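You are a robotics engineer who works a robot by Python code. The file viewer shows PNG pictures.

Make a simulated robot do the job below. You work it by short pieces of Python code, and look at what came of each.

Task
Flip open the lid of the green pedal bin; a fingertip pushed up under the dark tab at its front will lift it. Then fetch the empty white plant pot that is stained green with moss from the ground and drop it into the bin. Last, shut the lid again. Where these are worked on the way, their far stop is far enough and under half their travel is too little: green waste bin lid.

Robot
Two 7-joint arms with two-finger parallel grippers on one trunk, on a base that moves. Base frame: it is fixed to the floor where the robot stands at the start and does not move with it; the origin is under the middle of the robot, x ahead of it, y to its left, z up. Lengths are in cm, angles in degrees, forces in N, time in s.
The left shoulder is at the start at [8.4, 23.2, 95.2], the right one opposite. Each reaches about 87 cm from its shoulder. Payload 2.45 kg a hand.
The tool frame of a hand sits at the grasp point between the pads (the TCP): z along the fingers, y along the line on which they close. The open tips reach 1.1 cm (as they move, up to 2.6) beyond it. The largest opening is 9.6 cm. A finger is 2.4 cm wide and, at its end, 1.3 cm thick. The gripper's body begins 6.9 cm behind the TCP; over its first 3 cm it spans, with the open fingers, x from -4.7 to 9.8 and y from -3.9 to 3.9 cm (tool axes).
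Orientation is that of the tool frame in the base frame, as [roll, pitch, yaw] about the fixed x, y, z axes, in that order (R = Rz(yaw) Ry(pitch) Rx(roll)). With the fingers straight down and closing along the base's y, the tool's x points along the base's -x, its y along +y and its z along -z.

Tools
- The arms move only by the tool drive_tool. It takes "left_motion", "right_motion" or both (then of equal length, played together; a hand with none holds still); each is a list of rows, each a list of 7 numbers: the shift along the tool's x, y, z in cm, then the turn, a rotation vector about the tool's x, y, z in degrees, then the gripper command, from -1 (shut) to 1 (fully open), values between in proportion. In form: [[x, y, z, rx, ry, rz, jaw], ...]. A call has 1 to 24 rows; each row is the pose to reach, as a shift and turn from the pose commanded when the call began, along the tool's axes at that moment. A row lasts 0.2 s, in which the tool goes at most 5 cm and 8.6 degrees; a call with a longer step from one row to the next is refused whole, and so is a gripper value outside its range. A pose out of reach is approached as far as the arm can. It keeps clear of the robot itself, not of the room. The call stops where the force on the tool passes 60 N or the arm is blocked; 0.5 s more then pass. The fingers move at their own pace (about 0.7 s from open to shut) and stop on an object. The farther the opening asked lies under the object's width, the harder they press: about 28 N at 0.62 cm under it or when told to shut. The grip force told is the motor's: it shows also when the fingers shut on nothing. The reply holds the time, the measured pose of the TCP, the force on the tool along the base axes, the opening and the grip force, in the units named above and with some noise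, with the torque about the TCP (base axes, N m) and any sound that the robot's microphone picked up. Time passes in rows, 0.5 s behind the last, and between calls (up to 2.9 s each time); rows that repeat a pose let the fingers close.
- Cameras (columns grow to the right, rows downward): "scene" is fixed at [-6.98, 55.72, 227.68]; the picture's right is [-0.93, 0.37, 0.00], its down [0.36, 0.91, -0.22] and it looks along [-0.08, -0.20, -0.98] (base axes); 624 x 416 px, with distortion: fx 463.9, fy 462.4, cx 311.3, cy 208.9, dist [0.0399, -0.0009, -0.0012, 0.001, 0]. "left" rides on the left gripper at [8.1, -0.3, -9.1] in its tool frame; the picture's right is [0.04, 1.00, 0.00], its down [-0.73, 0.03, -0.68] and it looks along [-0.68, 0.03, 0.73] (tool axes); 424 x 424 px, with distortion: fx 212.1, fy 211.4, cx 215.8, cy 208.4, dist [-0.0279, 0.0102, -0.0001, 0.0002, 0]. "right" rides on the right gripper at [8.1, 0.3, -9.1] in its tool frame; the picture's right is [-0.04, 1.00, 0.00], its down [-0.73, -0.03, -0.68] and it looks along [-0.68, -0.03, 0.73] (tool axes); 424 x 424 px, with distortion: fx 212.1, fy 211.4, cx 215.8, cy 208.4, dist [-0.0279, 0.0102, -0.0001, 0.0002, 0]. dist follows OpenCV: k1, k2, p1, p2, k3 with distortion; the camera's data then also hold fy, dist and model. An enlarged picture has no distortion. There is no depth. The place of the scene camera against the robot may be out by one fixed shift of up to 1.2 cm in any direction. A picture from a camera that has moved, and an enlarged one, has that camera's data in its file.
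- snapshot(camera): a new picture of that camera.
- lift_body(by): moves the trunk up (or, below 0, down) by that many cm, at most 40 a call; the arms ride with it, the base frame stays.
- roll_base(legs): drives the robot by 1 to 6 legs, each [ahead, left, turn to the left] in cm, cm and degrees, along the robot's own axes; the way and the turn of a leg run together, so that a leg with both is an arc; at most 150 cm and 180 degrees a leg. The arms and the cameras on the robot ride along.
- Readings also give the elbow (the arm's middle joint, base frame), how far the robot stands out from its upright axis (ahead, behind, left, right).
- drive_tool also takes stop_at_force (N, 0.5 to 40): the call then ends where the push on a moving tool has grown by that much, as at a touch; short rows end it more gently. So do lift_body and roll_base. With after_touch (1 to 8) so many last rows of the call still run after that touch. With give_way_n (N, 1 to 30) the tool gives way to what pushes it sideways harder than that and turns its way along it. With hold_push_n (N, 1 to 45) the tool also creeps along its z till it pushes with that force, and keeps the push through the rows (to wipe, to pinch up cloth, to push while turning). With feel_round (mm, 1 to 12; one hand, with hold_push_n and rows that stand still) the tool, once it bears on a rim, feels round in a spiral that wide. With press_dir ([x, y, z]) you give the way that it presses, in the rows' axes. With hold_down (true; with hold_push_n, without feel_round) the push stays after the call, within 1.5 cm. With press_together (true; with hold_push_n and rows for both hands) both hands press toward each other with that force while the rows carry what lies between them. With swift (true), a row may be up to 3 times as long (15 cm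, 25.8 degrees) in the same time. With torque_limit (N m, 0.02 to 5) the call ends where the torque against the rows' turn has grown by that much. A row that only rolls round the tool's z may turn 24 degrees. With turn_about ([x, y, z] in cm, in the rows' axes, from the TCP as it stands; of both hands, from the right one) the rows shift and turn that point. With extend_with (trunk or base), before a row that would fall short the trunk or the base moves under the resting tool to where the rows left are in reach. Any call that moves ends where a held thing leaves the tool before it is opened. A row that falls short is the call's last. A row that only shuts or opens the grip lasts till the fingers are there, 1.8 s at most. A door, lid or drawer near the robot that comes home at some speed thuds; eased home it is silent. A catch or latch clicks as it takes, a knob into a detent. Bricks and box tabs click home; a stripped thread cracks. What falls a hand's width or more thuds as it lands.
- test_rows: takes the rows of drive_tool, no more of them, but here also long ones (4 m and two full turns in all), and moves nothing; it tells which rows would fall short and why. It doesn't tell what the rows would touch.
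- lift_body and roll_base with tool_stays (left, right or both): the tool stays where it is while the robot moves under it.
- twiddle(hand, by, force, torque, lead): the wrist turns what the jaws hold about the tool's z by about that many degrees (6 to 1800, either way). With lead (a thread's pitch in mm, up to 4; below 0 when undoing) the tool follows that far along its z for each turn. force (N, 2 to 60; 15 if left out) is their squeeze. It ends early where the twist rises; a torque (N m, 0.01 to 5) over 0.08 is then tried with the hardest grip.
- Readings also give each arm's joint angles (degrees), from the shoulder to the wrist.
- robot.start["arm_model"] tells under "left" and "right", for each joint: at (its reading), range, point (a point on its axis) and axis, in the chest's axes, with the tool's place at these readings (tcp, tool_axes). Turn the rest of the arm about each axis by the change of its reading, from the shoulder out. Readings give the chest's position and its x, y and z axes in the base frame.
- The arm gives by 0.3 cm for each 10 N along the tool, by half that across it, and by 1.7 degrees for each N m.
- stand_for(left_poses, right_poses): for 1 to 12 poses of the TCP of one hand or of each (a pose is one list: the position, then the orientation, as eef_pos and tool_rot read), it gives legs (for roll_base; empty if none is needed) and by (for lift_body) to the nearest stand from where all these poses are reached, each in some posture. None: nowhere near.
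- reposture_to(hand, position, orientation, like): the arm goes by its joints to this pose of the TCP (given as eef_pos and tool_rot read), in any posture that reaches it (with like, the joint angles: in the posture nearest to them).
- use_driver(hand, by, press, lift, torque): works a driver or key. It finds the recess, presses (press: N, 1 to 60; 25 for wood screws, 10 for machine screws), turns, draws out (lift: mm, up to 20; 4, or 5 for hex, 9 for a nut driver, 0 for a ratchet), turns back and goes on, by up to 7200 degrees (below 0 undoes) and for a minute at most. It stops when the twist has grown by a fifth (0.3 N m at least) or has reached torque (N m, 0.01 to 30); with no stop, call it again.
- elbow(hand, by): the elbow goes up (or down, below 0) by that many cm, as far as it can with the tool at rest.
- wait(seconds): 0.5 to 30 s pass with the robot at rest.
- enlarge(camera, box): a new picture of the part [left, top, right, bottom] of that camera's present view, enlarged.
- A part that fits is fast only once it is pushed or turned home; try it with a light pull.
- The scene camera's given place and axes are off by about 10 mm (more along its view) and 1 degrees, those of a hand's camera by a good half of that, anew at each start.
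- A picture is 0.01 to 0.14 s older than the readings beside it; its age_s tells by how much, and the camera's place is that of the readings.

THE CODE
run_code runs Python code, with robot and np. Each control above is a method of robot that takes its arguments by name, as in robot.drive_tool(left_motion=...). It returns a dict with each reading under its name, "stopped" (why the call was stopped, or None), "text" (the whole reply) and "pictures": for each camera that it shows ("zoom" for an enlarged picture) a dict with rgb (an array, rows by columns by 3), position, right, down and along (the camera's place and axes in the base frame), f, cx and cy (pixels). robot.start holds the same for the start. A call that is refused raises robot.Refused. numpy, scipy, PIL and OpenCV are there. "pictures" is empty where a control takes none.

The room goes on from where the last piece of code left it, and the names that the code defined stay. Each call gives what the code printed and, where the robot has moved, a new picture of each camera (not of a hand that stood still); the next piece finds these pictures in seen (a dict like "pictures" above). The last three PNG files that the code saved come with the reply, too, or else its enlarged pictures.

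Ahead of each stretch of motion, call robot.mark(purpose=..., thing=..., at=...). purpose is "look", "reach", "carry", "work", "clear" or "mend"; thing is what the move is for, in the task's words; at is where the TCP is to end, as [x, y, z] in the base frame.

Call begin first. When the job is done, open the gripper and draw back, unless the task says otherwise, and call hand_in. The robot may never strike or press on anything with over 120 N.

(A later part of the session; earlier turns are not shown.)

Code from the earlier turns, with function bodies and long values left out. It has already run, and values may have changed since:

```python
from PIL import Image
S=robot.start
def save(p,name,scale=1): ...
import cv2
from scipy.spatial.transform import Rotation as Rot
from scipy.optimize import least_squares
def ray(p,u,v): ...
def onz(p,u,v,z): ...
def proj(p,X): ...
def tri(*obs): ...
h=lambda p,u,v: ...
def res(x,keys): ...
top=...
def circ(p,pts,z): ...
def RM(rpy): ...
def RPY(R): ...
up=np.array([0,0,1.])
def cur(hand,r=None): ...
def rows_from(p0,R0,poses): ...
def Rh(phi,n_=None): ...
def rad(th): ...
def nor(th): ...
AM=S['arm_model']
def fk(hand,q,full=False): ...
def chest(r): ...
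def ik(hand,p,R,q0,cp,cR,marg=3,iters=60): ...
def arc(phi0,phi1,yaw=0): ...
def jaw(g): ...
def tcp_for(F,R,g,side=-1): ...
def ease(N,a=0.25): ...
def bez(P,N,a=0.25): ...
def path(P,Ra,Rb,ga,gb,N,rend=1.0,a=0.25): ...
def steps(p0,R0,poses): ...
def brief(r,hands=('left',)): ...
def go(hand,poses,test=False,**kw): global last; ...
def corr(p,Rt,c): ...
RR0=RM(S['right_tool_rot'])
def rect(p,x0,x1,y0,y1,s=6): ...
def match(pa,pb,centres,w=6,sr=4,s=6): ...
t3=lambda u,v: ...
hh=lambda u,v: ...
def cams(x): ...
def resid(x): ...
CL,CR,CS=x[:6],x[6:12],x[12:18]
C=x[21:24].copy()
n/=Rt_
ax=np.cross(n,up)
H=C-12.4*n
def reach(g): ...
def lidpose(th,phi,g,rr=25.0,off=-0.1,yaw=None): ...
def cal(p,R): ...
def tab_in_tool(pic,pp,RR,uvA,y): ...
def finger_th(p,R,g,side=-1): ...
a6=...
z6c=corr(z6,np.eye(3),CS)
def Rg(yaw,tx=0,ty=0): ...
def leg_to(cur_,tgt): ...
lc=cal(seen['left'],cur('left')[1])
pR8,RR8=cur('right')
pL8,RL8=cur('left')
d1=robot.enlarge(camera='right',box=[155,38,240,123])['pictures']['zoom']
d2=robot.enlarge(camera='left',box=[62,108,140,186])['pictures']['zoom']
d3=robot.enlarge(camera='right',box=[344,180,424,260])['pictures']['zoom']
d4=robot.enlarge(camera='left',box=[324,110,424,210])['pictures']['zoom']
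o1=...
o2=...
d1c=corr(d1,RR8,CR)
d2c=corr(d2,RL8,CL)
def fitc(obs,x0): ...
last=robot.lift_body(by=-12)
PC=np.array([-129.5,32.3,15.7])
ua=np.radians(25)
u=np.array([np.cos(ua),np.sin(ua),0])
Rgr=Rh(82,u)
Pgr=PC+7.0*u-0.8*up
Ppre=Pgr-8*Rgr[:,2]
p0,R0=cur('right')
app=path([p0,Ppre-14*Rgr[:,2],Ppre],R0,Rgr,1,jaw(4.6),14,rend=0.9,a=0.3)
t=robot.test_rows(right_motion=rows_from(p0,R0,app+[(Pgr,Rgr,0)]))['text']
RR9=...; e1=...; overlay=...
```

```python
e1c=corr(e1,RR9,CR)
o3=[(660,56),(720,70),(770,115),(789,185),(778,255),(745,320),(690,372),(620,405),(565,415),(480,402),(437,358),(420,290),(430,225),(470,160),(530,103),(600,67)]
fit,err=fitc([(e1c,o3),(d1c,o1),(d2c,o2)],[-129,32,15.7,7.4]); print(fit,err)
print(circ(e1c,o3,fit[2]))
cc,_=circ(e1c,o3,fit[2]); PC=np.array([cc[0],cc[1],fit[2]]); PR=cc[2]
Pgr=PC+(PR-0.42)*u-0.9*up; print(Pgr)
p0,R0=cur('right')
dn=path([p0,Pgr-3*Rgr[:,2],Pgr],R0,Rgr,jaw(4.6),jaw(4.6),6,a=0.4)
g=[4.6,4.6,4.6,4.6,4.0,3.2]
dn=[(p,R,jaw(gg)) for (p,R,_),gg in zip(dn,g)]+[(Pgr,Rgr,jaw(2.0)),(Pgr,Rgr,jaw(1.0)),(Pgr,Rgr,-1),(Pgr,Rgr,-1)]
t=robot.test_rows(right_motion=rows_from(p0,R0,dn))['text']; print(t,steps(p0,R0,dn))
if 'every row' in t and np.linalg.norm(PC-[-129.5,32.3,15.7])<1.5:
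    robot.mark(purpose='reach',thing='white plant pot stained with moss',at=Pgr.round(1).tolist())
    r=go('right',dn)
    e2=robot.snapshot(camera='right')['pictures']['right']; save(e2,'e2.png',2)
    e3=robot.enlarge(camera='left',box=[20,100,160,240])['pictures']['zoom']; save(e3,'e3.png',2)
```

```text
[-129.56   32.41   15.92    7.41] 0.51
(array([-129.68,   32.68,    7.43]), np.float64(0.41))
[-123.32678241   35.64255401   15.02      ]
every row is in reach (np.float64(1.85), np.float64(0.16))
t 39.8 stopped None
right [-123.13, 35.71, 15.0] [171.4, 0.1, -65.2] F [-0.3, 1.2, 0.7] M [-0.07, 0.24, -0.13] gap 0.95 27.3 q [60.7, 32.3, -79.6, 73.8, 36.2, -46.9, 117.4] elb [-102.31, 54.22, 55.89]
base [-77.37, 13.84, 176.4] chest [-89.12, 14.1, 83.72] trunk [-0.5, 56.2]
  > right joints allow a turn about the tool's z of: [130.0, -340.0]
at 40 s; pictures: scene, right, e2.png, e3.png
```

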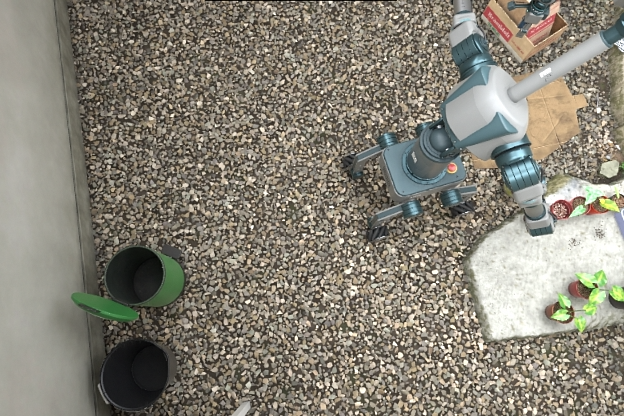

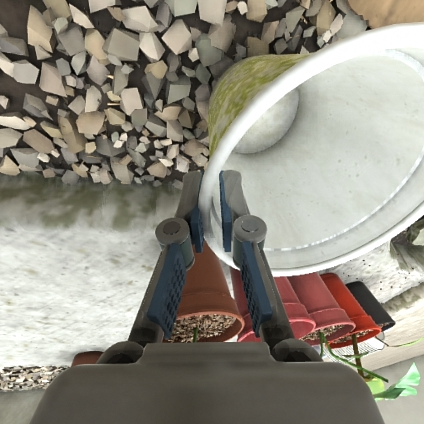

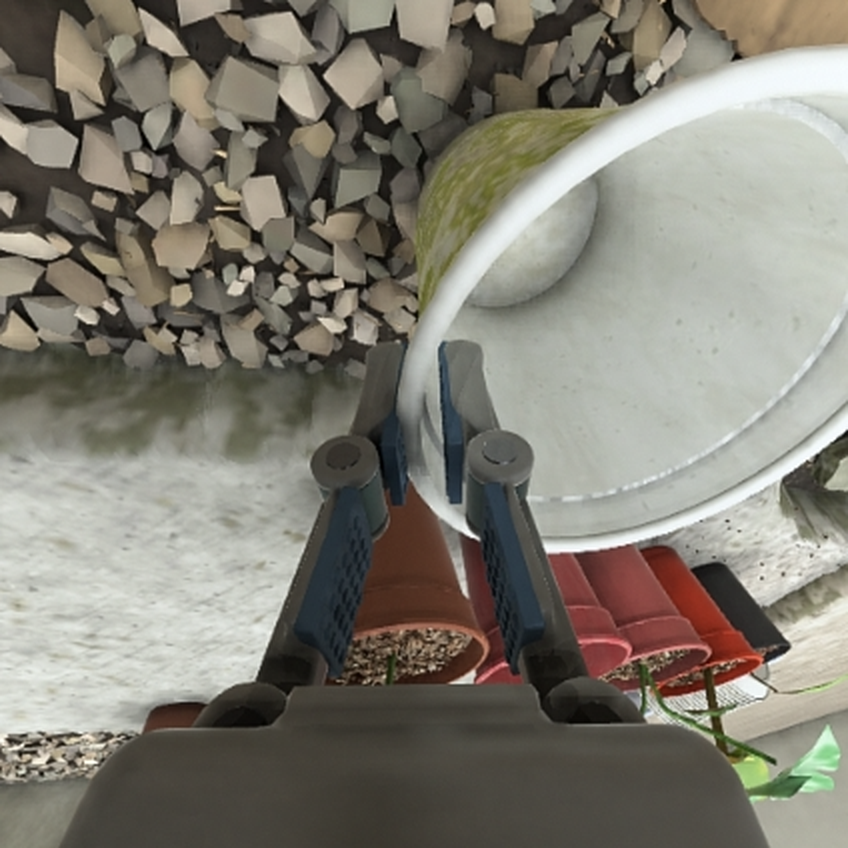

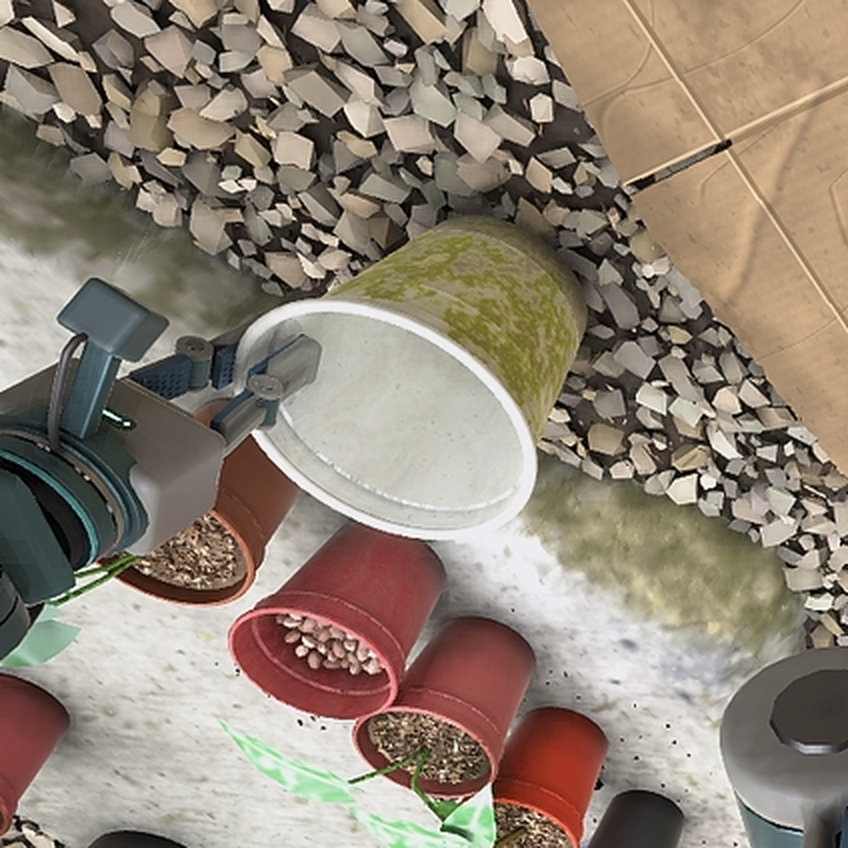

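```python
pG,RG=cur('right'); pot_in_tool=RG.T@(PC-pG); axis_in_tool=RG.T@up; print(pot_in_tool,axis_in_tool)
def base_T(b):
    return np.array([b[0],b[1],0.]),Rot.from_euler('z',b[2],degrees=True).as_matrix()
def chest_local(r):
    t,Rb=base_T(r['robot x, y, heading']); c_,R_c=chest(r); return Rb.T@(c_-t),Rb.T@R_c
ch_hi=chest_local(S); ch_lo=chest_local(last)
print('table',onz(lc,80,220,0).round(0),onz(lc,122,260,0).round(0),[onz(lc,20,312,z).round(0) for z in (45,55,65,72)])
def traj(yaw=0):
    P=[]
    for z in (56,45,32): P.append((C*[1,1,0]+6.5*n+z*up,Rh(82)))
    P.append((H+32*rad(97),Rh(90)))
    for th in (95,80,60,40,20,0): P.append(lidpose(th,25+65*th/95,3.0,24.9,yaw=yaw)[:2])
    P.append((P[-1][0]+4*n,P[-1][1]))
    return P
rg=np.array(AM['right']['range'])
for nm,ch in(('hi',ch_hi),('lo',ch_lo)):
  for psi in (20,35,48):
    for ah,le in ((54,-12),(58,-12),(58,-20),(62,-16)):
        fw=np.array([np.cos(np.radians(psi)),np.sin(np.radians(psi))]); lf=np.array([-fw[1],fw[0]])
        b=np.r_[C[:2]-ah*fw-le*lf,psi]; t,Rb=base_T(b)
        q=np.array([80,30,-70,110,60,-90,120.]); worst=0; mm=np.full(7,999.)
        for p,R in traj():
            q,e=ik('right',p,R,q,t+Rb@ch[0],Rb@ch[1],marg=6); worst=max(worst,e); mm=np.minimum(mm,np.minimum(q-rg[:,0],rg[:,1]-q))
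        print(nm,psi,ah,le,b.round(0),'err',round(worst,2),mm.round(0),'pedal',(Rb.T@(np.array([41.,3,0])-t)).round(0)[:2])
```

```text
[0.00154891 7.27331155 0.16951904] [-0.00174533  0.14953512 -0.98875488]
table [32. 83.  0.] [ 40. 125.   0.] [array([55., 92., 45.]), array([21., 79., 55.]), array([-13.,  67.,  65.]), array([-36.,  58.,  72.])]
hi 20 54 -12 [-2.  9. 20.] err 0.01 [56. 26. 67. 22. 98. 22. 10.] pedal [ 39. -21.]
hi 20 58 -12 [-6.  8. 20.] err 20.48 [69.  8. 68.  6. 21. 31. 50.] pedal [ 43. -21.]
hi 20 58 -20 [-9. 15. 20.] err 0.02 [64. 26. 71. 26. 97. 25. 26.] pedal [ 43. -29.]
hi 20 62 -16 [-11.  10.  20.] err 17.66 [70. 14. 71.  6. 22. 32. 59.] pedal [ 47. -25.]
hi 35 54 -12 [ 1. -5. 35.] err 0.01 [51. 16. 67. 21. 85. 22.  6.] pedal [ 37. -16.]
hi 35 58 -12 [-2. -7. 35.] err 22.06 [69. 13. 69.  6.  9. 29. 32.] pedal [ 41. -16.]
hi 35 58 -20 [-6. -1. 35.] err 22.09 [72. 22. 71.  6. 12. 28. 40.] pedal [ 41. -24.]
hi 35 62 -16 [-7. -6. 35.] err 3.42 [63. 25. 66. 23. 95. 32.  6.] pedal [ 45. -20.]
hi 48 54 -12 [  7. -16.  48.] err 0.02 [50.  6. 68. 22. 99. 22.  6.] pedal [ 36. -12.]
hi 48 58 -12 [  5. -19.  48.] err 22.16 [69.  6. 49.  6. 99. 25.  6.] pedal [ 40. -12.]
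hi 48 58 -20 [ -1. -13.  48.] err 23.51 [72.  6. 67.  6. 77. 28.  6.] pedal [ 40. -20.]
hi 48 62 -16 [ -1. -19.  48.] err 3.56 [62.  6. 69. 22. 82. 29.  6.] pedal [ 44. -16.]
lo 20 54 -12 [-2.  9. 20.] err 2.15 [56. 33. 68.  6. 94.  7.  6.] pedal [ 39. -21.]
lo 20 58 -12 [-6.  8. 20.] err 0.01 [54. 27. 75.  8. 98.  9.  6.] pedal [ 43. -21.]
lo 20 58 -20 [-9. 15. 20.] err 0.02 [56. 38. 79.  9. 95.  8.  6.] pedal [ 43. -29.]
lo 20 62 -16 [-11.  10.  20.] err 0.02 [49. 23. 78. 16. 97. 14. 12.] pedal [ 47. -25.]
lo 35 54 -12 [ 1. -5. 35.] err 2.94 [57. 36. 62.  6. 94.  7.  6.] pedal [ 37. -16.]
lo 35 58 -12 [-2. -7. 35.] err 0.01 [54. 30. 71.  6. 99.  9.  6.] pedal [ 41. -16.]
lo 35 58 -20 [-6. -1. 35.] err 0.45 [55. 40. 79.  6. 97.  8.  6.] pedal [ 41. -24.]
lo 35 62 -16 [-7. -6. 35.] err 0.01 [ 48.  23.  78.  11. 100.  14.   6.] pedal [ 45. -20.]
lo 48 54 -12 [  7. -16.  48.] err 1.9 [57. 38. 73.  6. 90.  6.  6.] pedal [ 36. -12.]
lo 48 58 -12 [  5. -19.  48.] err 0.01 [55. 33. 75.  8. 99.  6.  6.] pedal [ 40. -12.]
lo 48 58 -20 [ -1. -13.  48.] err 0.74 [56. 43. 78.  6. 98.  8.  6.] pedal [ 40. -20.]
lo 48 62 -16 [ -1. -19.  48.] err 0.02 [ 48.  26.  78.  12. 102.  11.   6.] pedal [ 44. -16.]
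at 40 s; pictures: none, as the robot has not moved
```

```python
t_,Rb=base_T(last['robot x, y, heading'])
Pc=t_+Rb@np.array([41,-21,45.5]); p0,R0=cur('right')
lf_=path([p0,p0+up*16+np.array([1,-0.5,0]),Pc],R0,R0,-1,-1,12,a=0.35)
t=robot.test_rows(right_motion=rows_from(p0,R0,lf_))['text']; print(t,steps(p0,R0,lf_),Pc)
if 'every row' in t:
    robot.mark(purpose='carry',thing='white plant pot stained with moss',at=(Pc+12*up).round(1).tolist())
    r=go('right',lf_)
    if r['stopped'] is None and r['right_finger_gap']>0.5:
        last=robot.lift_body(by=12); brief(last,('left','right'))
    e4=robot.snapshot(camera='right')['pictures']['right']; save(e4,'e4.png',2); pR10,RR10=cur('right')
    e5=robot.snapshot(camera='left')['pictures']['left']; save(e5,'e5.png',2); pL10,RL10=cur('left')
```

```text
every row is in reach (np.float64(3.47), np.float64(0.0)) [-116.97049496   37.3729726    45.5       ]
t 42.7 stopped None
right [-117.14, 37.22, 45.42] [171.9, 0.0, -65.0] F [-0.6, -0.5, 0.0] M [0.05, -0.07, 0.01] gap 0.95 26.4 q [72.0, 60.9, -69.9, 136.3, 49.7, -82.9, 133.1] elb [-100.03, 66.93, 68.45]
base [-77.37, 13.84, 176.4] chest [-89.09, 14.15, 83.79] trunk [-0.5, 56.2]
  > right joints allow a turn about the tool's z of: [40.0, -320.0]
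t 44.7 stopped None
left [-126.3, -19.29, 76.66] [-179.8, 0.3, -33.9] F [0.9, -0.3, -0.6] M [0.01, 0.01, -0.04] gap 2.99 0.1 q [67.2, 64.5, -35.3, 116.2, 81.7, -111.2, 11.8] elb [-103.07, -38.17, 86.57]
right [-117.22, 37.33, 57.38] [171.5, -0.1, -64.9] F [0.5, -0.2, -0.9] M [0.0, -0.06, 0.02] gap 0.95 27.4 q [41.3, 50.4, -45.7, 127.9, 47.7, -92.4, 118.6] elb [-93.72, 63.08, 74.31]
base [-77.36, 13.84, 176.4] chest [-84.15, 13.81, 95.76] trunk [-12.5, 44.2]
at 45 s; pictures: scene, right, left, e4.png, e5.png
```

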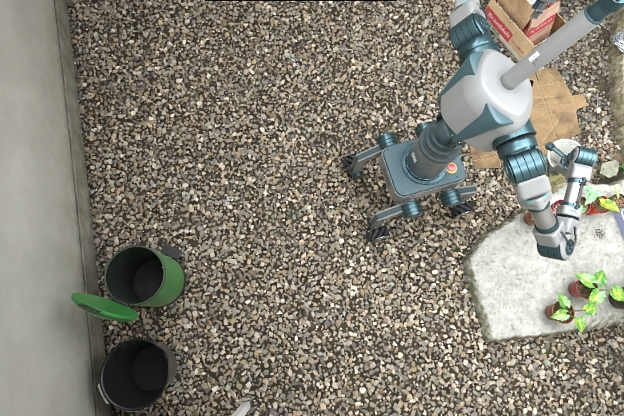

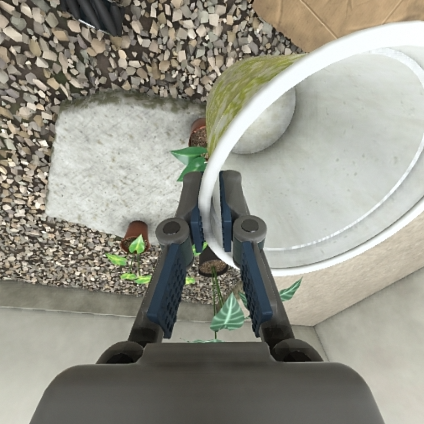

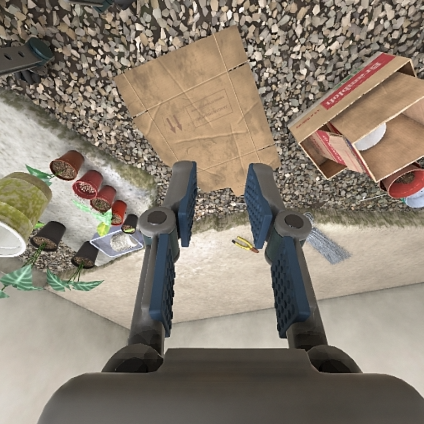

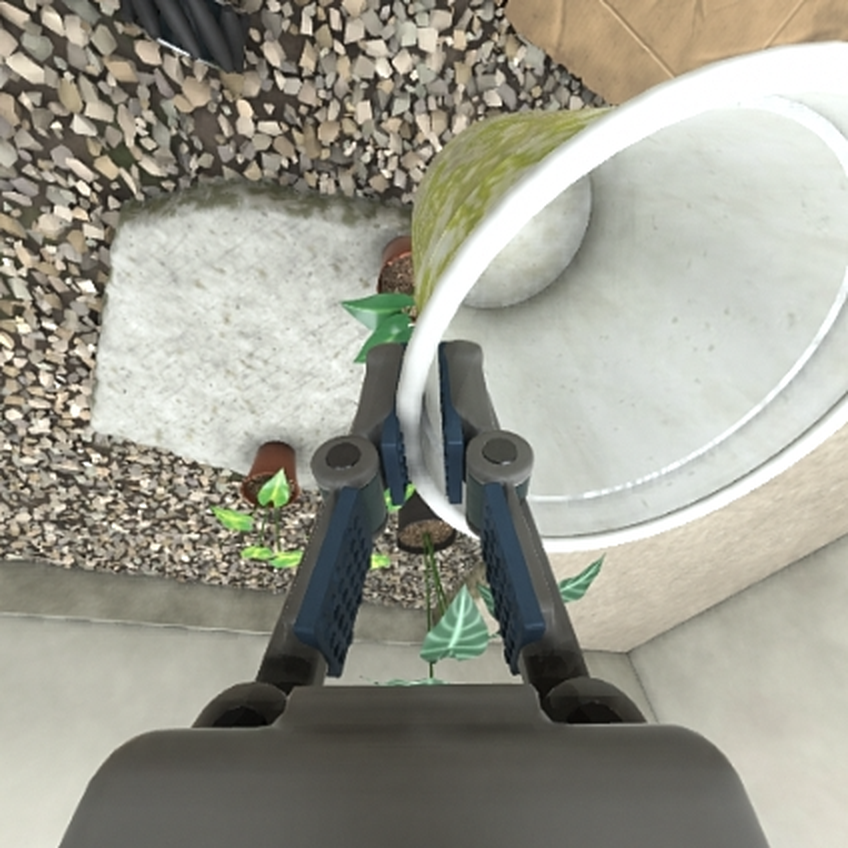

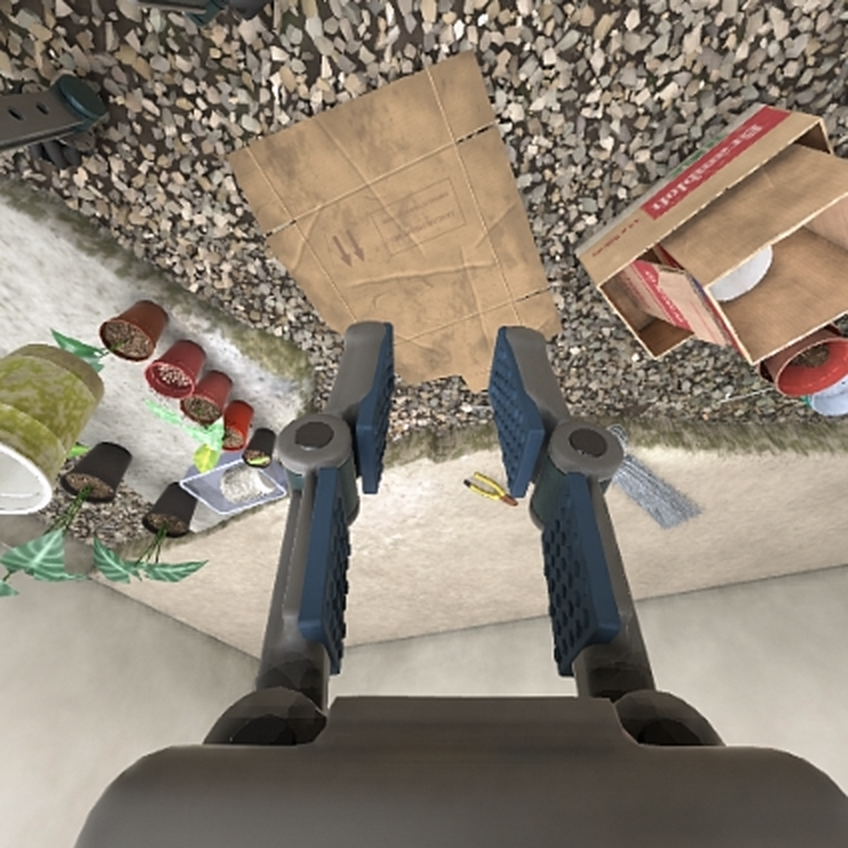

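```python
tn,Rn=base_T(last['robot x, y, heading']); p0,R0=cur('right')
def standat(psi,ah,le):
    fw=np.array([np.cos(np.radians(psi)),np.sin(np.radians(psi))]); lf=np.array([-fw[1],fw[0]])
    return np.r_[C[:2]-ah*fw-le*lf,psi]
def traj2(yaw=0,ph0=25):
    P=[]
    for z in (55,42,30,45): P.append((C*[1,1,0]+5.5*n+z*up,Rh(82)))
    P.append((H+34*rad(85),Rh(88))); P.append((H+31*rad(97),Rh(90)))
    for th in (95,80,60,45,30,15,0): P.append(lidpose(th,ph0+(90-ph0)*th/95,3.0,24.9,yaw=yaw)[:2])
    P.append((P[-1][0]+4*n-1.5*up,P[-1][1])); P.append((P[-1][0]+2*n+20*up,Rh(50)))
    return P
for psi,ah,le in ((25,56,-19),(25,58,-22),(15,56,-16),(35,58,-22),(25,60,-16)):
    b=standat(psi,ah,le); t,Rb=base_T(b)
    for yaw,ph0 in((0,25),(0,15)):
        poses=[(tn+Rn@Rb.T@(p-t),Rn@Rb.T@R,-1) for p,R in traj2(yaw,ph0)]
        print(psi,ah,le,b.round(0),yaw,ph0,robot.test_rows(right_motion=rows_from(p0,R0,poses))['text'][:170])
def sim(b,legs,N=10):
    out=[]; b=np.array(b,float)
    for a,l,tu in legs:
        for i in range(N*10):
            hd=np.radians(b[2]+tu/(N*20)); b=b+np.array([a*np.cos(hd)-l*np.sin(hd),a*np.sin(hd)+l*np.cos(hd),tu])/(N*10)
            if i%10==9: out.append(b.copy())
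    return out
b0=last['robot x, y, heading']; st=standat(25,57,-20)
loc=lambda X:Rn.T@(np.array(X)-tn)
potl=loc(p0+R0@pot_in_tool); lh=loc(last['left_eef_pos']); le_=loc(last['left_elbow']); re_=loc(last['right_elbow'])
for nm,legs in (('one',[leg_to(b0,st)]),('two',[leg_to(b0,[-42,8,100]),leg_to([-42,8,100],st)])):
    print(nm,legs)
    for b in sim(b0,legs,8 if nm=='one' else 5):
        t,Rb=base_T(b); W=lambda v:(t+Rb@np.array(v,float)).round(0)[:2].tolist()
        print(b.round(0),'pot',W(potl),'Lh',W(lh),'Le',W(le_),'corners',[W([sx*30,sy*23,0]) for sx,sy in((1,1),(1,-1),(-1,1),(-1,-1))])
```

```text
25 56 -19 [-6. 10. 25.] 0 25 every row is in reach
25 56 -19 [-6. 10. 25.] 0 15 every row is in reach
25 58 -22 [-9. 12. 25.] 0 25 every row is in reach
25 58 -22 [-9. 12. 25.] 0 15 every row is in reach
15 56 -16 [-6. 17. 15.] 0 25 every row is in reach
15 56 -16 [-6. 17. 15.] 0 15 every row is in reach
35 58 -22 [-8.  1. 35.] 0 25 every row is in reach
35 58 -22 [-8.  1. 35.] 0 15 every row is in reach
25 60 -16 [-9.  5. 25.] 0 25 right hand would fall short: row 6, 7 (row 6: the arm is stretched; short by 2.2 cm and 1.0 degrees; another posture of the arm reaches the last pose; with extend_with th
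25 60 -16 [-9.  5. 25.] 0 15 right hand would fall short: row 6, 7 (row 6: the arm is stretched; short by 2.2 cm and 1.0 degrees; another posture of the arm reaches the last pose; with extend_with th
one [[-22.4, -92.6, -151.4]]
[-72.  24. 157.] pot [-109.0, 59.0] Lh [-129.0, 9.0] Le [-113.0, -16.0] corners [[-109.0, 15.0], [-91.0, 57.0], [-53.0, -8.0], [-36.0, 34.0]]
[-64.  33. 139.] pot [-88.0, 77.0] Lh [-123.0, 37.0] Le [-116.0, 7.0] corners [[-101.0, 35.0], [-71.0, 70.0], [-56.0, -4.0], [-26.0, 30.0]]
[-53.  38. 120.] pot [-61.0, 88.0] Lh [-107.0, 61.0] Le [-110.0, 31.0] corners [[-88.0, 53.0], [-48.0, 75.0], [-58.0, 0.0], [-18.0, 23.0]]
[-41.  39. 101.] pot [-33.0, 89.0] Lh [-85.0, 78.0] Le [-98.0, 51.0] corners [[-69.0, 64.0], [-24.0, 73.0], [-58.0, 5.0], [-13.0, 14.0]]
[-30.  37.  82.] pot [-5.0, 81.0] Lh [-59.0, 88.0] Le [-79.0, 66.0] corners [[-48.0, 70.0], [-2.0, 63.0], [-57.0, 10.0], [-11.0, 4.0]]
[-19.  30.  63.] pot [18.0, 65.0] Lh [-30.0, 89.0] Le [-57.0, 75.0] corners [[-26.0, 68.0], [15.0, 47.0], [-54.0, 14.0], [-13.0, -7.0]]
[-12.  21.  44.] pot [35.0, 42.0] Lh [-3.0, 80.0] Le [-33.0, 75.0] corners [[-6.0, 59.0], [26.0, 26.0], [-49.0, 17.0], [-17.0, -16.0]]
[-8. 10. 25.] pot [43.0, 15.0] Lh [20.0, 63.0] Le [-10.0, 68.0] corners [[10.0, 44.0], [29.0, 2.0], [-44.0, 18.0], [-25.0, -23.0]]
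two [[-32.6, -20.7, -76.4], [19.3, -31.7, -75.0]]
[-70.  17. 161.] pot [-110.0, 49.0] Lh [-126.0, -2.0] Le [-109.0, -27.0] corners [[-106.0, 5.0], [-91.0, 48.0], [-49.0, -15.0], [-34.0, 29.0]]
[-63.  17. 146.] pot [-92.0, 59.0] Lh [-122.0, 14.0] Le [-111.0, -14.0] corners [[-100.0, 15.0], [-74.0, 53.0], [-51.0, -18.0], [-25.0, 20.0]]
[-55.  16. 131.] pot [-73.0, 64.0] Lh [-113.0, 28.0] Le [-110.0, -2.0] corners [[-92.0, 24.0], [-57.0, 54.0], [-53.0, -22.0], [-18.0, 8.0]]
[-48.  13. 115.] pot [-52.0, 63.0] Lh [-101.0, 40.0] Le [-106.0, 10.0] corners [[-82.0, 30.0], [-40.0, 50.0], [-56.0, -24.0], [-14.0, -4.0]]
[-42.   8. 100.] pot [-33.0, 58.0] Lh [-86.0, 48.0] Le [-99.0, 21.0] corners [[-70.0, 34.0], [-25.0, 42.0], [-59.0, -26.0], [-14.0, -18.0]]
[-36.  12.  85.] pot [-14.0, 58.0] Lh [-68.0, 62.0] Le [-87.0, 39.0] corners [[-56.0, 44.0], [-10.0, 40.0], [-61.0, -16.0], [-16.0, -20.0]]
[-29.  15.  70.] pot [4.0, 53.0] Lh [-47.0, 71.0] Le [-72.0, 54.0] corners [[-40.0, 51.0], [3.0, 35.0], [-61.0, -6.0], [-18.0, -22.0]]
[-21.  15.  55.] pot [20.0, 44.0] Lh [-24.0, 74.0] Le [-52.0, 64.0] corners [[-23.0, 53.0], [15.0, 26.0], [-58.0, 4.0], [-20.0, -23.0]]
[-14.  14.  40.] pot [33.0, 31.0] Lh [-2.0, 71.0] Le [-31.0, 69.0] corners [[-6.0, 50.0], [24.0, 15.0], [-52.0, 12.0], [-22.0, -23.0]]
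[-8. 10. 25.] pot [43.0, 15.0] Lh [20.0, 63.0] Le [-10.0, 68.0] corners [[10.0, 44.0], [29.0, 2.0], [-44.0, 18.0], [-25.0, -23.0]]
at 45 s; pictures: scene
```

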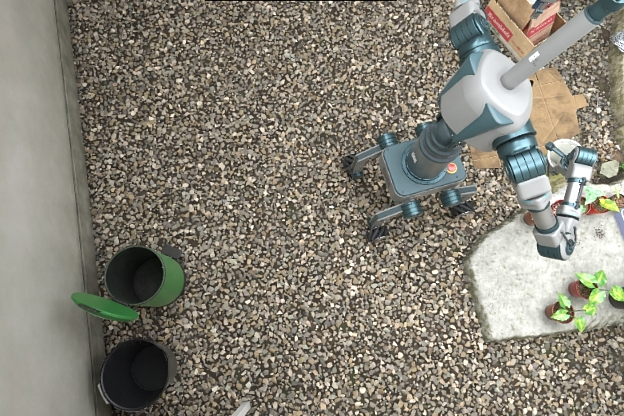

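```python
st=standat(25,56,-19); mid=[-42,0,103]
legs=[leg_to(b0,mid),leg_to(mid,st)]; print(st,legs)
for b in sim(b0,legs,5):
    t,Rb=base_T(b); W=lambda v:(t+Rb@np.array(v,float)).round(0)[:2].tolist()
    print(b.round(0),'pot',W(potl),'corners',[W([sx*30,sy*23,0]) for sx,sy in((1,1),(1,-1))])
robot.mark(purpose='carry',thing='white plant pot stained with moss',at=[48.5,12,57])
last=robot.roll_base(legs=legs); brief(last,('left','right'))
pR11,RR11=cur('right'); pL11,RL11=cur('left')
f1=robot.snapshot(camera='right')['pictures']['right']; f2=robot.snapshot(camera='left')['pictures']['left']
Crim=np.array([C[0],C[1],34.7])
overlay(corr(f1,RR11,CR),[(Crim,12.15,(255,0,0))],'f1.png'); overlay(corr(f2,RL11,CL),[(Crim,12.15,(255,0,0))],'f2.png')
```

```text
[-6.25416781  9.79630524 25.        ] [[-38.5, -13.2, -73.4], [26.5, -30.1, -78.0]]
[-69.  15. 162.] pot [-109.0, 46.0] corners [[-105.0, 3.0], [-91.0, 46.0]]
[-61.  14. 147.] pot [-92.0, 55.0] corners [[-99.0, 11.0], [-74.0, 50.0]]
[-54.  11. 132.] pot [-73.0, 58.0] corners [[-91.0, 18.0], [-57.0, 49.0]]
[-47.   6. 118.] pot [-54.0, 57.0] corners [[-81.0, 22.0], [-41.0, 44.0]]
[-42.  -0. 103.] pot [-36.0, 50.0] corners [[-71.0, 24.0], [-26.0, 34.0]]
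[-36.   6.  87.] pot [-17.0, 53.0] corners [[-58.0, 37.0], [-12.0, 35.0]]
[-30.  10.  72.] pot [2.0, 50.0] corners [[-42.0, 46.0], [2.0, 31.0]]
[-22.  12.  56.] pot [19.0, 42.0] corners [[-24.0, 50.0], [14.0, 24.0]]
[-14.  12.  41.] pot [34.0, 30.0] corners [[-6.0, 49.0], [24.0, 14.0]]
[-6. 10. 25.] pot [44.0, 14.0] corners [[11.0, 43.0], [31.0, 2.0]]
t 51.7 stopped None
left [20.37, 62.44, 76.74] [180.0, 0.3, 175.6] F [-0.2, -0.1, 0.7] M [-0.04, 0.01, -0.01] gap 2.99 0.0 q [67.3, 64.6, -35.3, 116.3, 81.8, -111.3, 11.9] elb [-9.49, 67.38, 86.48]
right [40.33, 8.56, 57.51] [171.7, -0.2, 144.4] F [0.0, -0.4, -0.3] M [-0.07, 0.04, -0.03] gap 0.95 27.2 q [41.5, 50.4, -45.8, 127.9, 48.1, -92.8, 118.7] elb [32.31, -25.16, 74.36]
base [-6.39, 9.53, 25.7] chest [-0.04, 12.69, 95.63] trunk [-12.5, 44.2]
  > cut short: leg 1, 2
at 52 s; pictures: scene, right, left, f1.png, f2.png
```

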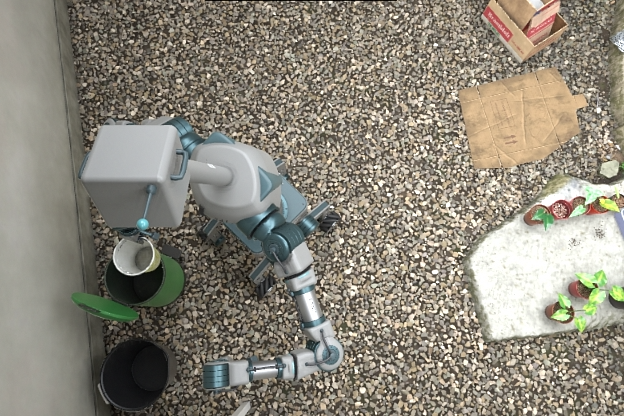

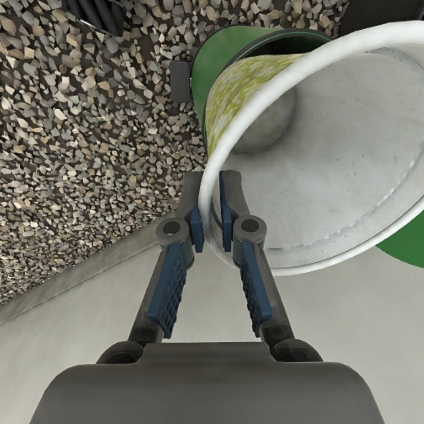

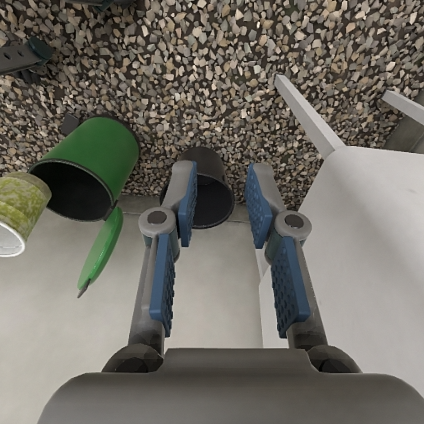

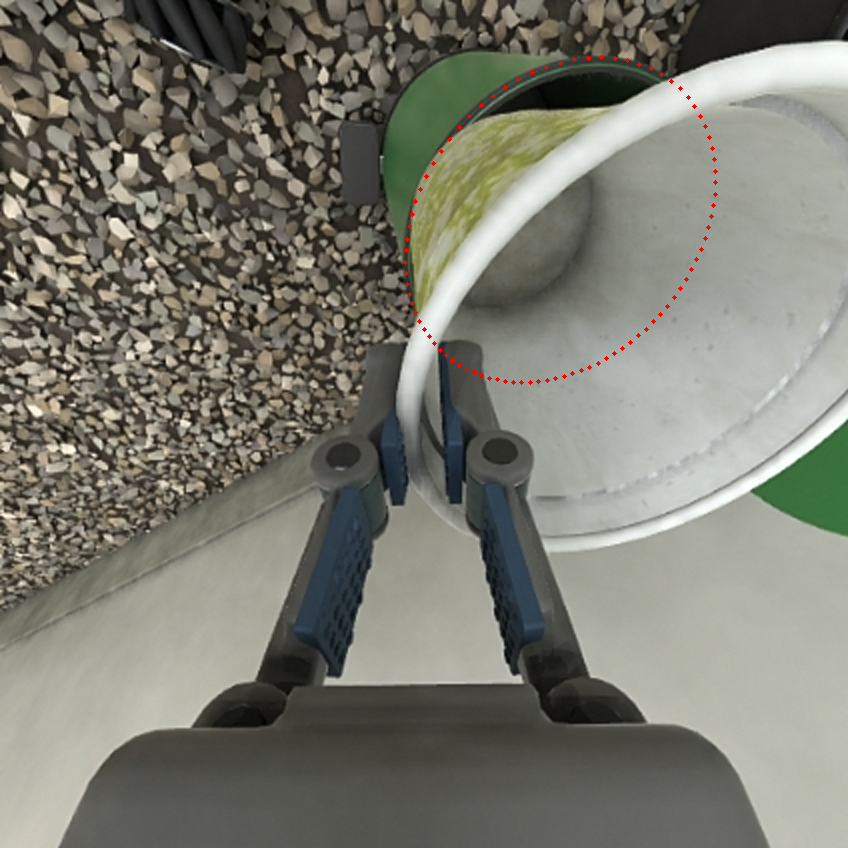

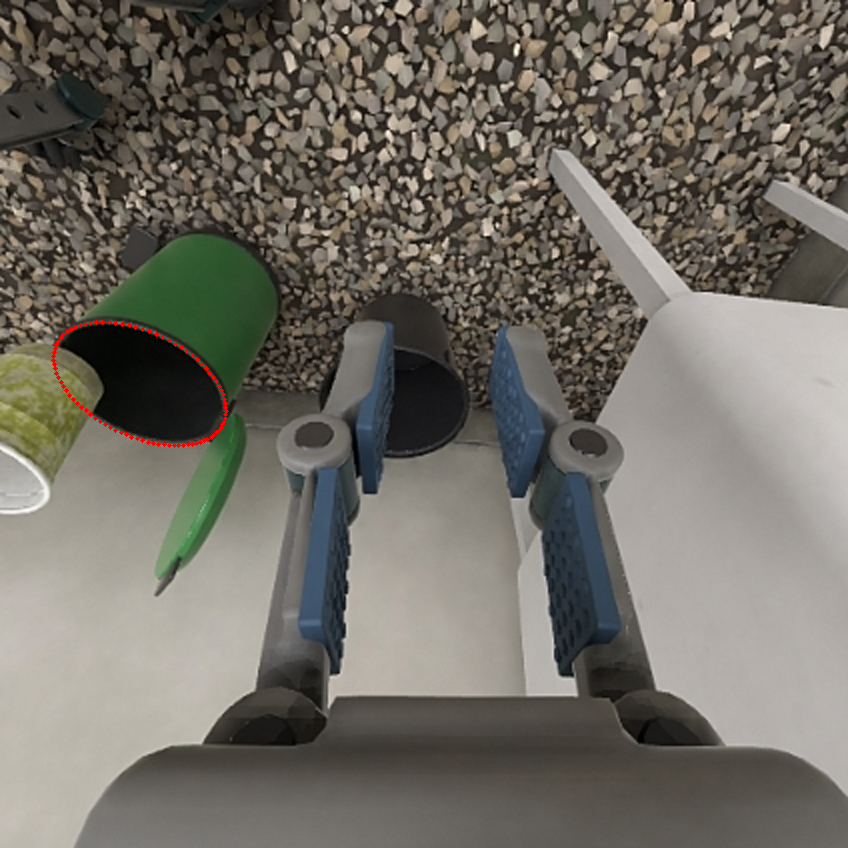

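```python
a6c=corr(a6,RR0,CR)
print('inner',[np.hypot(*(onz(*h(a6c,uu,vv),34.7)-C)[:2]).round(1) for uu,vv in((573,205),(600,130),(680,55),(745,35),(808,110),(640,284))],'hinge block',[((onz(*h(a6c,uu,vv),35.3)-C)@n).round(1) for uu,vv in((700,255),(745,225))])
p0,R0=cur('right'); Rd=Rh(82)
Pd=C*[1,1,0]+5.9*n+31.5*up
low=path([p0,Pd+up*27,Pd+up*25,Pd],R0,Rd,-1,-1,14,rend=0.4,a=0.3)
for p,R,g in low:
    b_=p+R@(pot_in_tool-15.9*axis_in_tool); print(p.round(1),'pot bottom off centre',np.hypot(*(b_-C)[:2]).round(1),'z',b_[2].round(1))
t=robot.test_rows(right_motion=rows_from(p0,R0,low))['text']; print(t,steps(p0,R0,low))
ok=all(np.hypot(*((p+R@(pot_in_tool-15.9*axis_in_tool))-C)[:2])<3.5 or (p+R@(pot_in_tool-15.9*axis_in_tool))[2]>37 for p,R,g in low)
if 'every row' in t and ok:
    robot.mark(purpose='carry',thing='white plant pot stained with moss',at=Pd.round(1).tolist())
    r=go('right',low)
    g1=robot.enlarge(camera='left',box=[0,100,160,310])['pictures']['zoom']; save(g1,'g1.png',2)
```

```text
inner [np.float64(11.2), np.float64(10.7), np.float64(10.8), np.float64(11.3), np.float64(11.3), np.float64(11.5)] hinge block [np.float64(-8.5), np.float64(-9.1)]
[41.1  8.9 57.6] pot bottom off centre 7.5 z 42.6
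[42.4  9.4 57.7] pot bottom off centre 6.0 z 42.7
[44.5 10.2 57.6] pot bottom off centre 3.8 z 42.5
[46.7 11.1 56.1] pot bottom off centre 1.4 z 41.1
[47.7 11.5 53.4] pot bottom off centre 0.7 z 38.4
[48.2 11.7 50.6] pot bottom off centre 0.8 z 35.5
[48.4 11.8 47.6] pot bottom off centre 1.0 z 32.6
[48.5 11.8 44.7] pot bottom off centre 1.1 z 29.6
[48.5 11.9 41.8] pot bottom off centre 1.1 z 26.7
[48.6 11.9 38.8] pot bottom off centre 1.1 z 23.8
[48.6 11.9 36. ] pot bottom off centre 1.2 z 20.9
[48.6 11.9 33.8] pot bottom off centre 1.2 z 18.7
[48.6 11.9 32.3] pot bottom off centre 1.2 z 17.2
[48.6 11.9 31.5] pot bottom off centre 1.2 z 16.4
every row is in reach (np.float64(2.93), np.float64(1.49))
t 55.0 stopped None
right [48.42, 11.69, 31.64] [172.0, 0.2, 138.0] F [0.3, -0.3, -0.4] M [0.0, 0.0, 0.03] gap 0.95 26.9 q [41.0, 27.3, -53.0, 69.4, 35.7, -59.3, 101.6] elb [29.9, -13.36, 66.57]
base [-6.4, 9.52, 25.8] chest [-0.05, 12.73, 95.65] trunk [-12.5, 44.2]
  > right joints allow a turn about the tool's z of: [130.0, -310.0]
at 55 s; pictures: scene, right, g1.png
```

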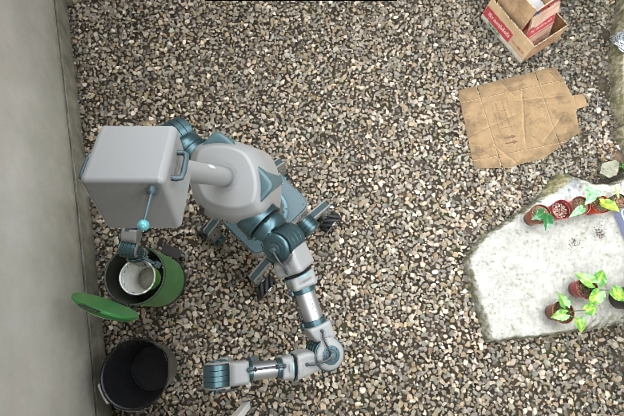

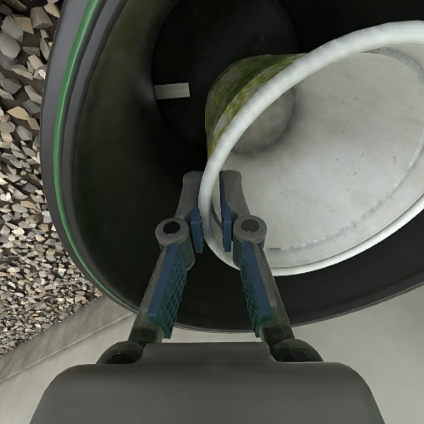

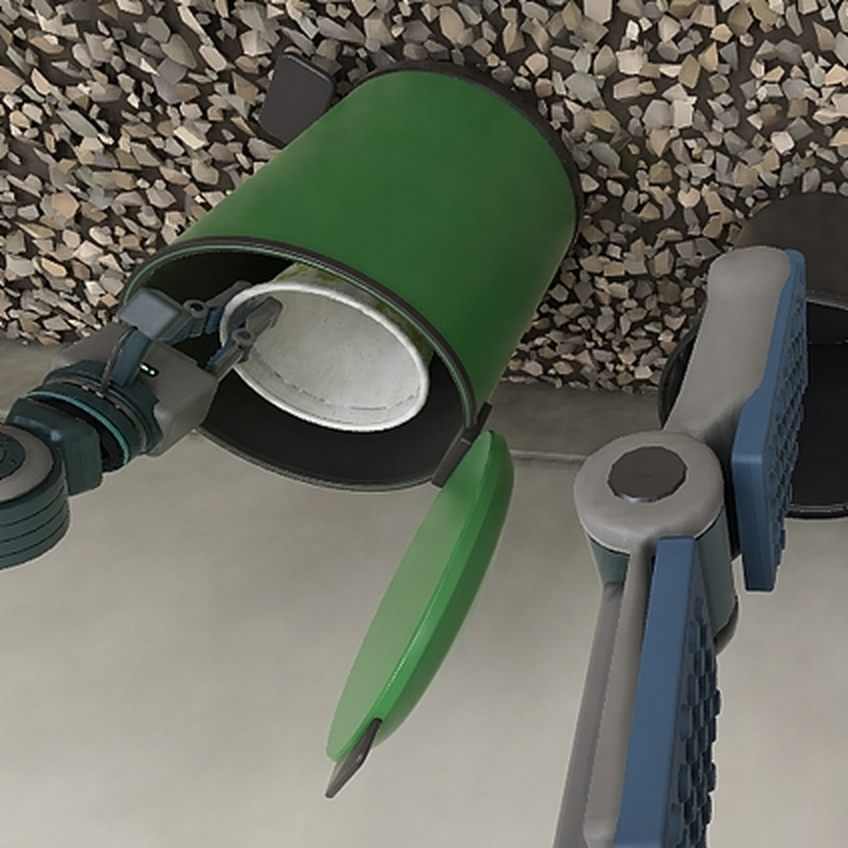

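```python
robot.mark(purpose='clear',thing='white plant pot stained with moss',at=Pd.round(1).tolist())
last=robot.drive_tool(right_motion=[[0,0,0,0,0,0,jaw(3.2)]]*2); brief(last,('right',))
g2=robot.snapshot(camera='right')['pictures']['right']; save(g2,'g2.png',2)
```

```text
t 55.9 stopped None
right [48.41, 11.65, 31.6] [172.0, 0.3, 138.0] F [-0.7, 0.3, -0.8] M [-0.03, -0.01, 0.0] gap 3.16 0.1 q [41.1, 27.3, -53.0, 69.2, 35.7, -59.3, 101.5] elb [29.9, -13.36, 66.57]
base [-6.4, 9.52, 25.8] chest [-0.06, 12.73, 95.65] trunk [-12.5, 44.2]
  > right joints allow a turn about the tool's z of: [130.0, -310.0]
  > heard: thud
at 56 s; pictures: scene, right, g2.png
```

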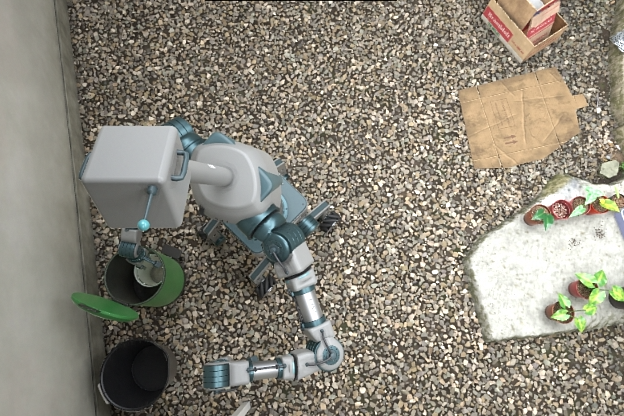

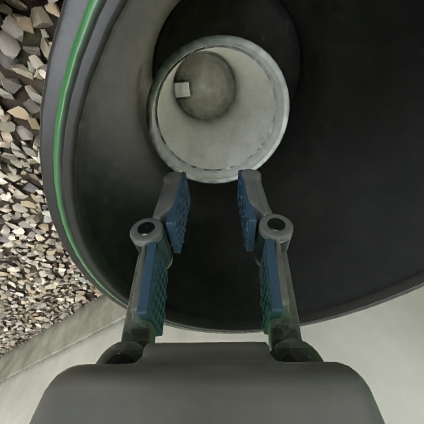

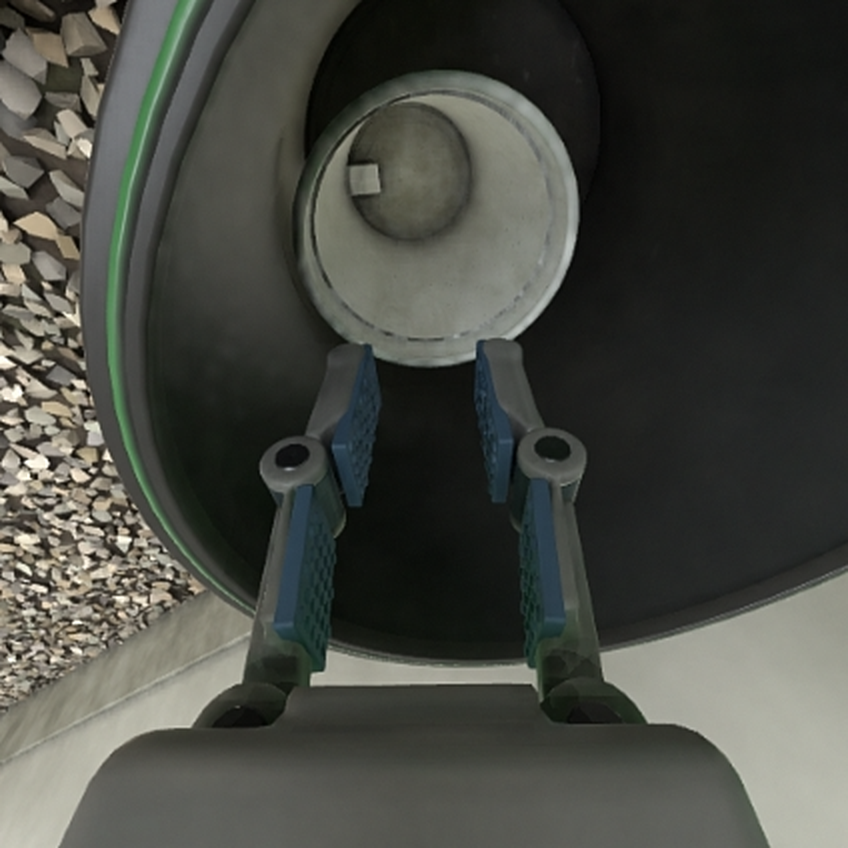

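```python
p0,R0=cur('right')
Rt0=Rh(92); tabmid=H+26.75*rad(95)+0.35*nor(95)
Ppt=H+31.3*rad(95)+0.35*nor(95)
up_=path([p0,p0+up*20,p0+up*44+(-n)*4,Ppt+up*3+n*4,Ppt],R0,Rt0,jaw(3.2),jaw(3.2),17,a=0.25)
def lidclear(p,R):
    pts=[p+R@np.array(v) for v in ([0,2.9,2.4],[0,-2.9,2.4],[0,0,2.4],[0,4.0,-2.5],[0,4,-7])]
    d=[]
    for X in pts:
        a=(X-H)@rad(95); b=(X-H)@nor(95); d.append(np.hypot(max(0,a-26.75),max(0,-0.5-b,b-0.6)))
    return round(min(d),1)
print([(round(float((p-C)@n),1),round(float(p[2]),1),float(lidclear(p,R))) for p,R,g in up_])
def closepose(th,g=2.2,rr=25.2,off=0.42):
    R=Rh(15+77*th/95); return (tcp_for(H+rr*rad(th)+off*nor(th),R,g,side=1),R,jaw(g))
t=robot.test_rows(right_motion=rows_from(p0,R0,up_[1::2]+[up_[-1]]+[closepose(th) for th in (98,85,70,55,40,25,10,-2)]+[(closepose(-2)[0]+4*n,closepose(-2)[1],0)]))['text']; print(t,steps(p0,R0,up_))
if 'every row' in t and min(lidclear(p,R) for p,R,g in up_)>1.8:
    robot.mark(purpose='reach',thing='dark tab of the green pedal bin lid',at=Ppt.round(1).tolist())
    r=go('right',up_)
    pR12,RR12=cur('right')
    h1=robot.snapshot(camera='right')['pictures']['right']
    def marks(pic,Xs,name,s=2):
        im=cv2.resize(np.asarray(pic['rgb']).astype(np.uint8),None,fx=s,fy=s,interpolation=cv2.INTER_CUBIC)
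        for uu,vv in proj(pic,np.array(Xs))*s+(s-1)/2: cv2.circle(im,(int(round(uu)),int(round(vv))),3,(255,0,0),-1)
        Image.fromarray(im).save(name)
    tabpts=lambda th:[H+r_*rad(th)+s*3.2*ax+0.42*nor(th) for s in(-1,1) for r_ in (24.3,26.7)]
    marks(corr(h1,RR12,CR),tabpts(95),'h1.png')
```

```text
[(6.2, 32.6, 14.4), (6.1, 34.4, 14.5), (6.1, 37.1, 14.6), (5.8, 40.6, 14.7), (5.5, 44.2, 14.7), (5.0, 47.8, 14.4), (4.4, 51.4, 14.1), (3.5, 54.9, 13.5), (2.4, 58.3, 12.6), (0.9, 61.6, 11.5), (-1.1, 64.7, 10.2), (-3.7, 67.2, 8.1), (-7.0, 68.6, 6.1), (-10.5, 68.6, 4.3), (-13.1, 67.8, 3.5), (-14.7, 66.9, 2.6), (-15.5, 66.4, 2.2)]
every row is in reach (np.float64(3.63), np.float64(0.72))
t 60.4 stopped None
right [63.12, 27.5, 66.37] [-178.2, -0.3, 137.8] F [0.8, -0.6, -0.4] M [0.02, 0.02, 0.0] gap 3.16 0.1 q [89.6, 10.6, -58.6, 46.1, 57.9, -97.4, 96.7] elb [42.88, 3.55, 85.9]
base [-6.39, 9.52, 25.8] chest [-0.01, 12.82, 95.8] trunk [-12.5, 44.2]
  > right joints allow a turn about the tool's z of: [80.0, -270.0]
at 60 s; pictures: scene, right, h1.png
```

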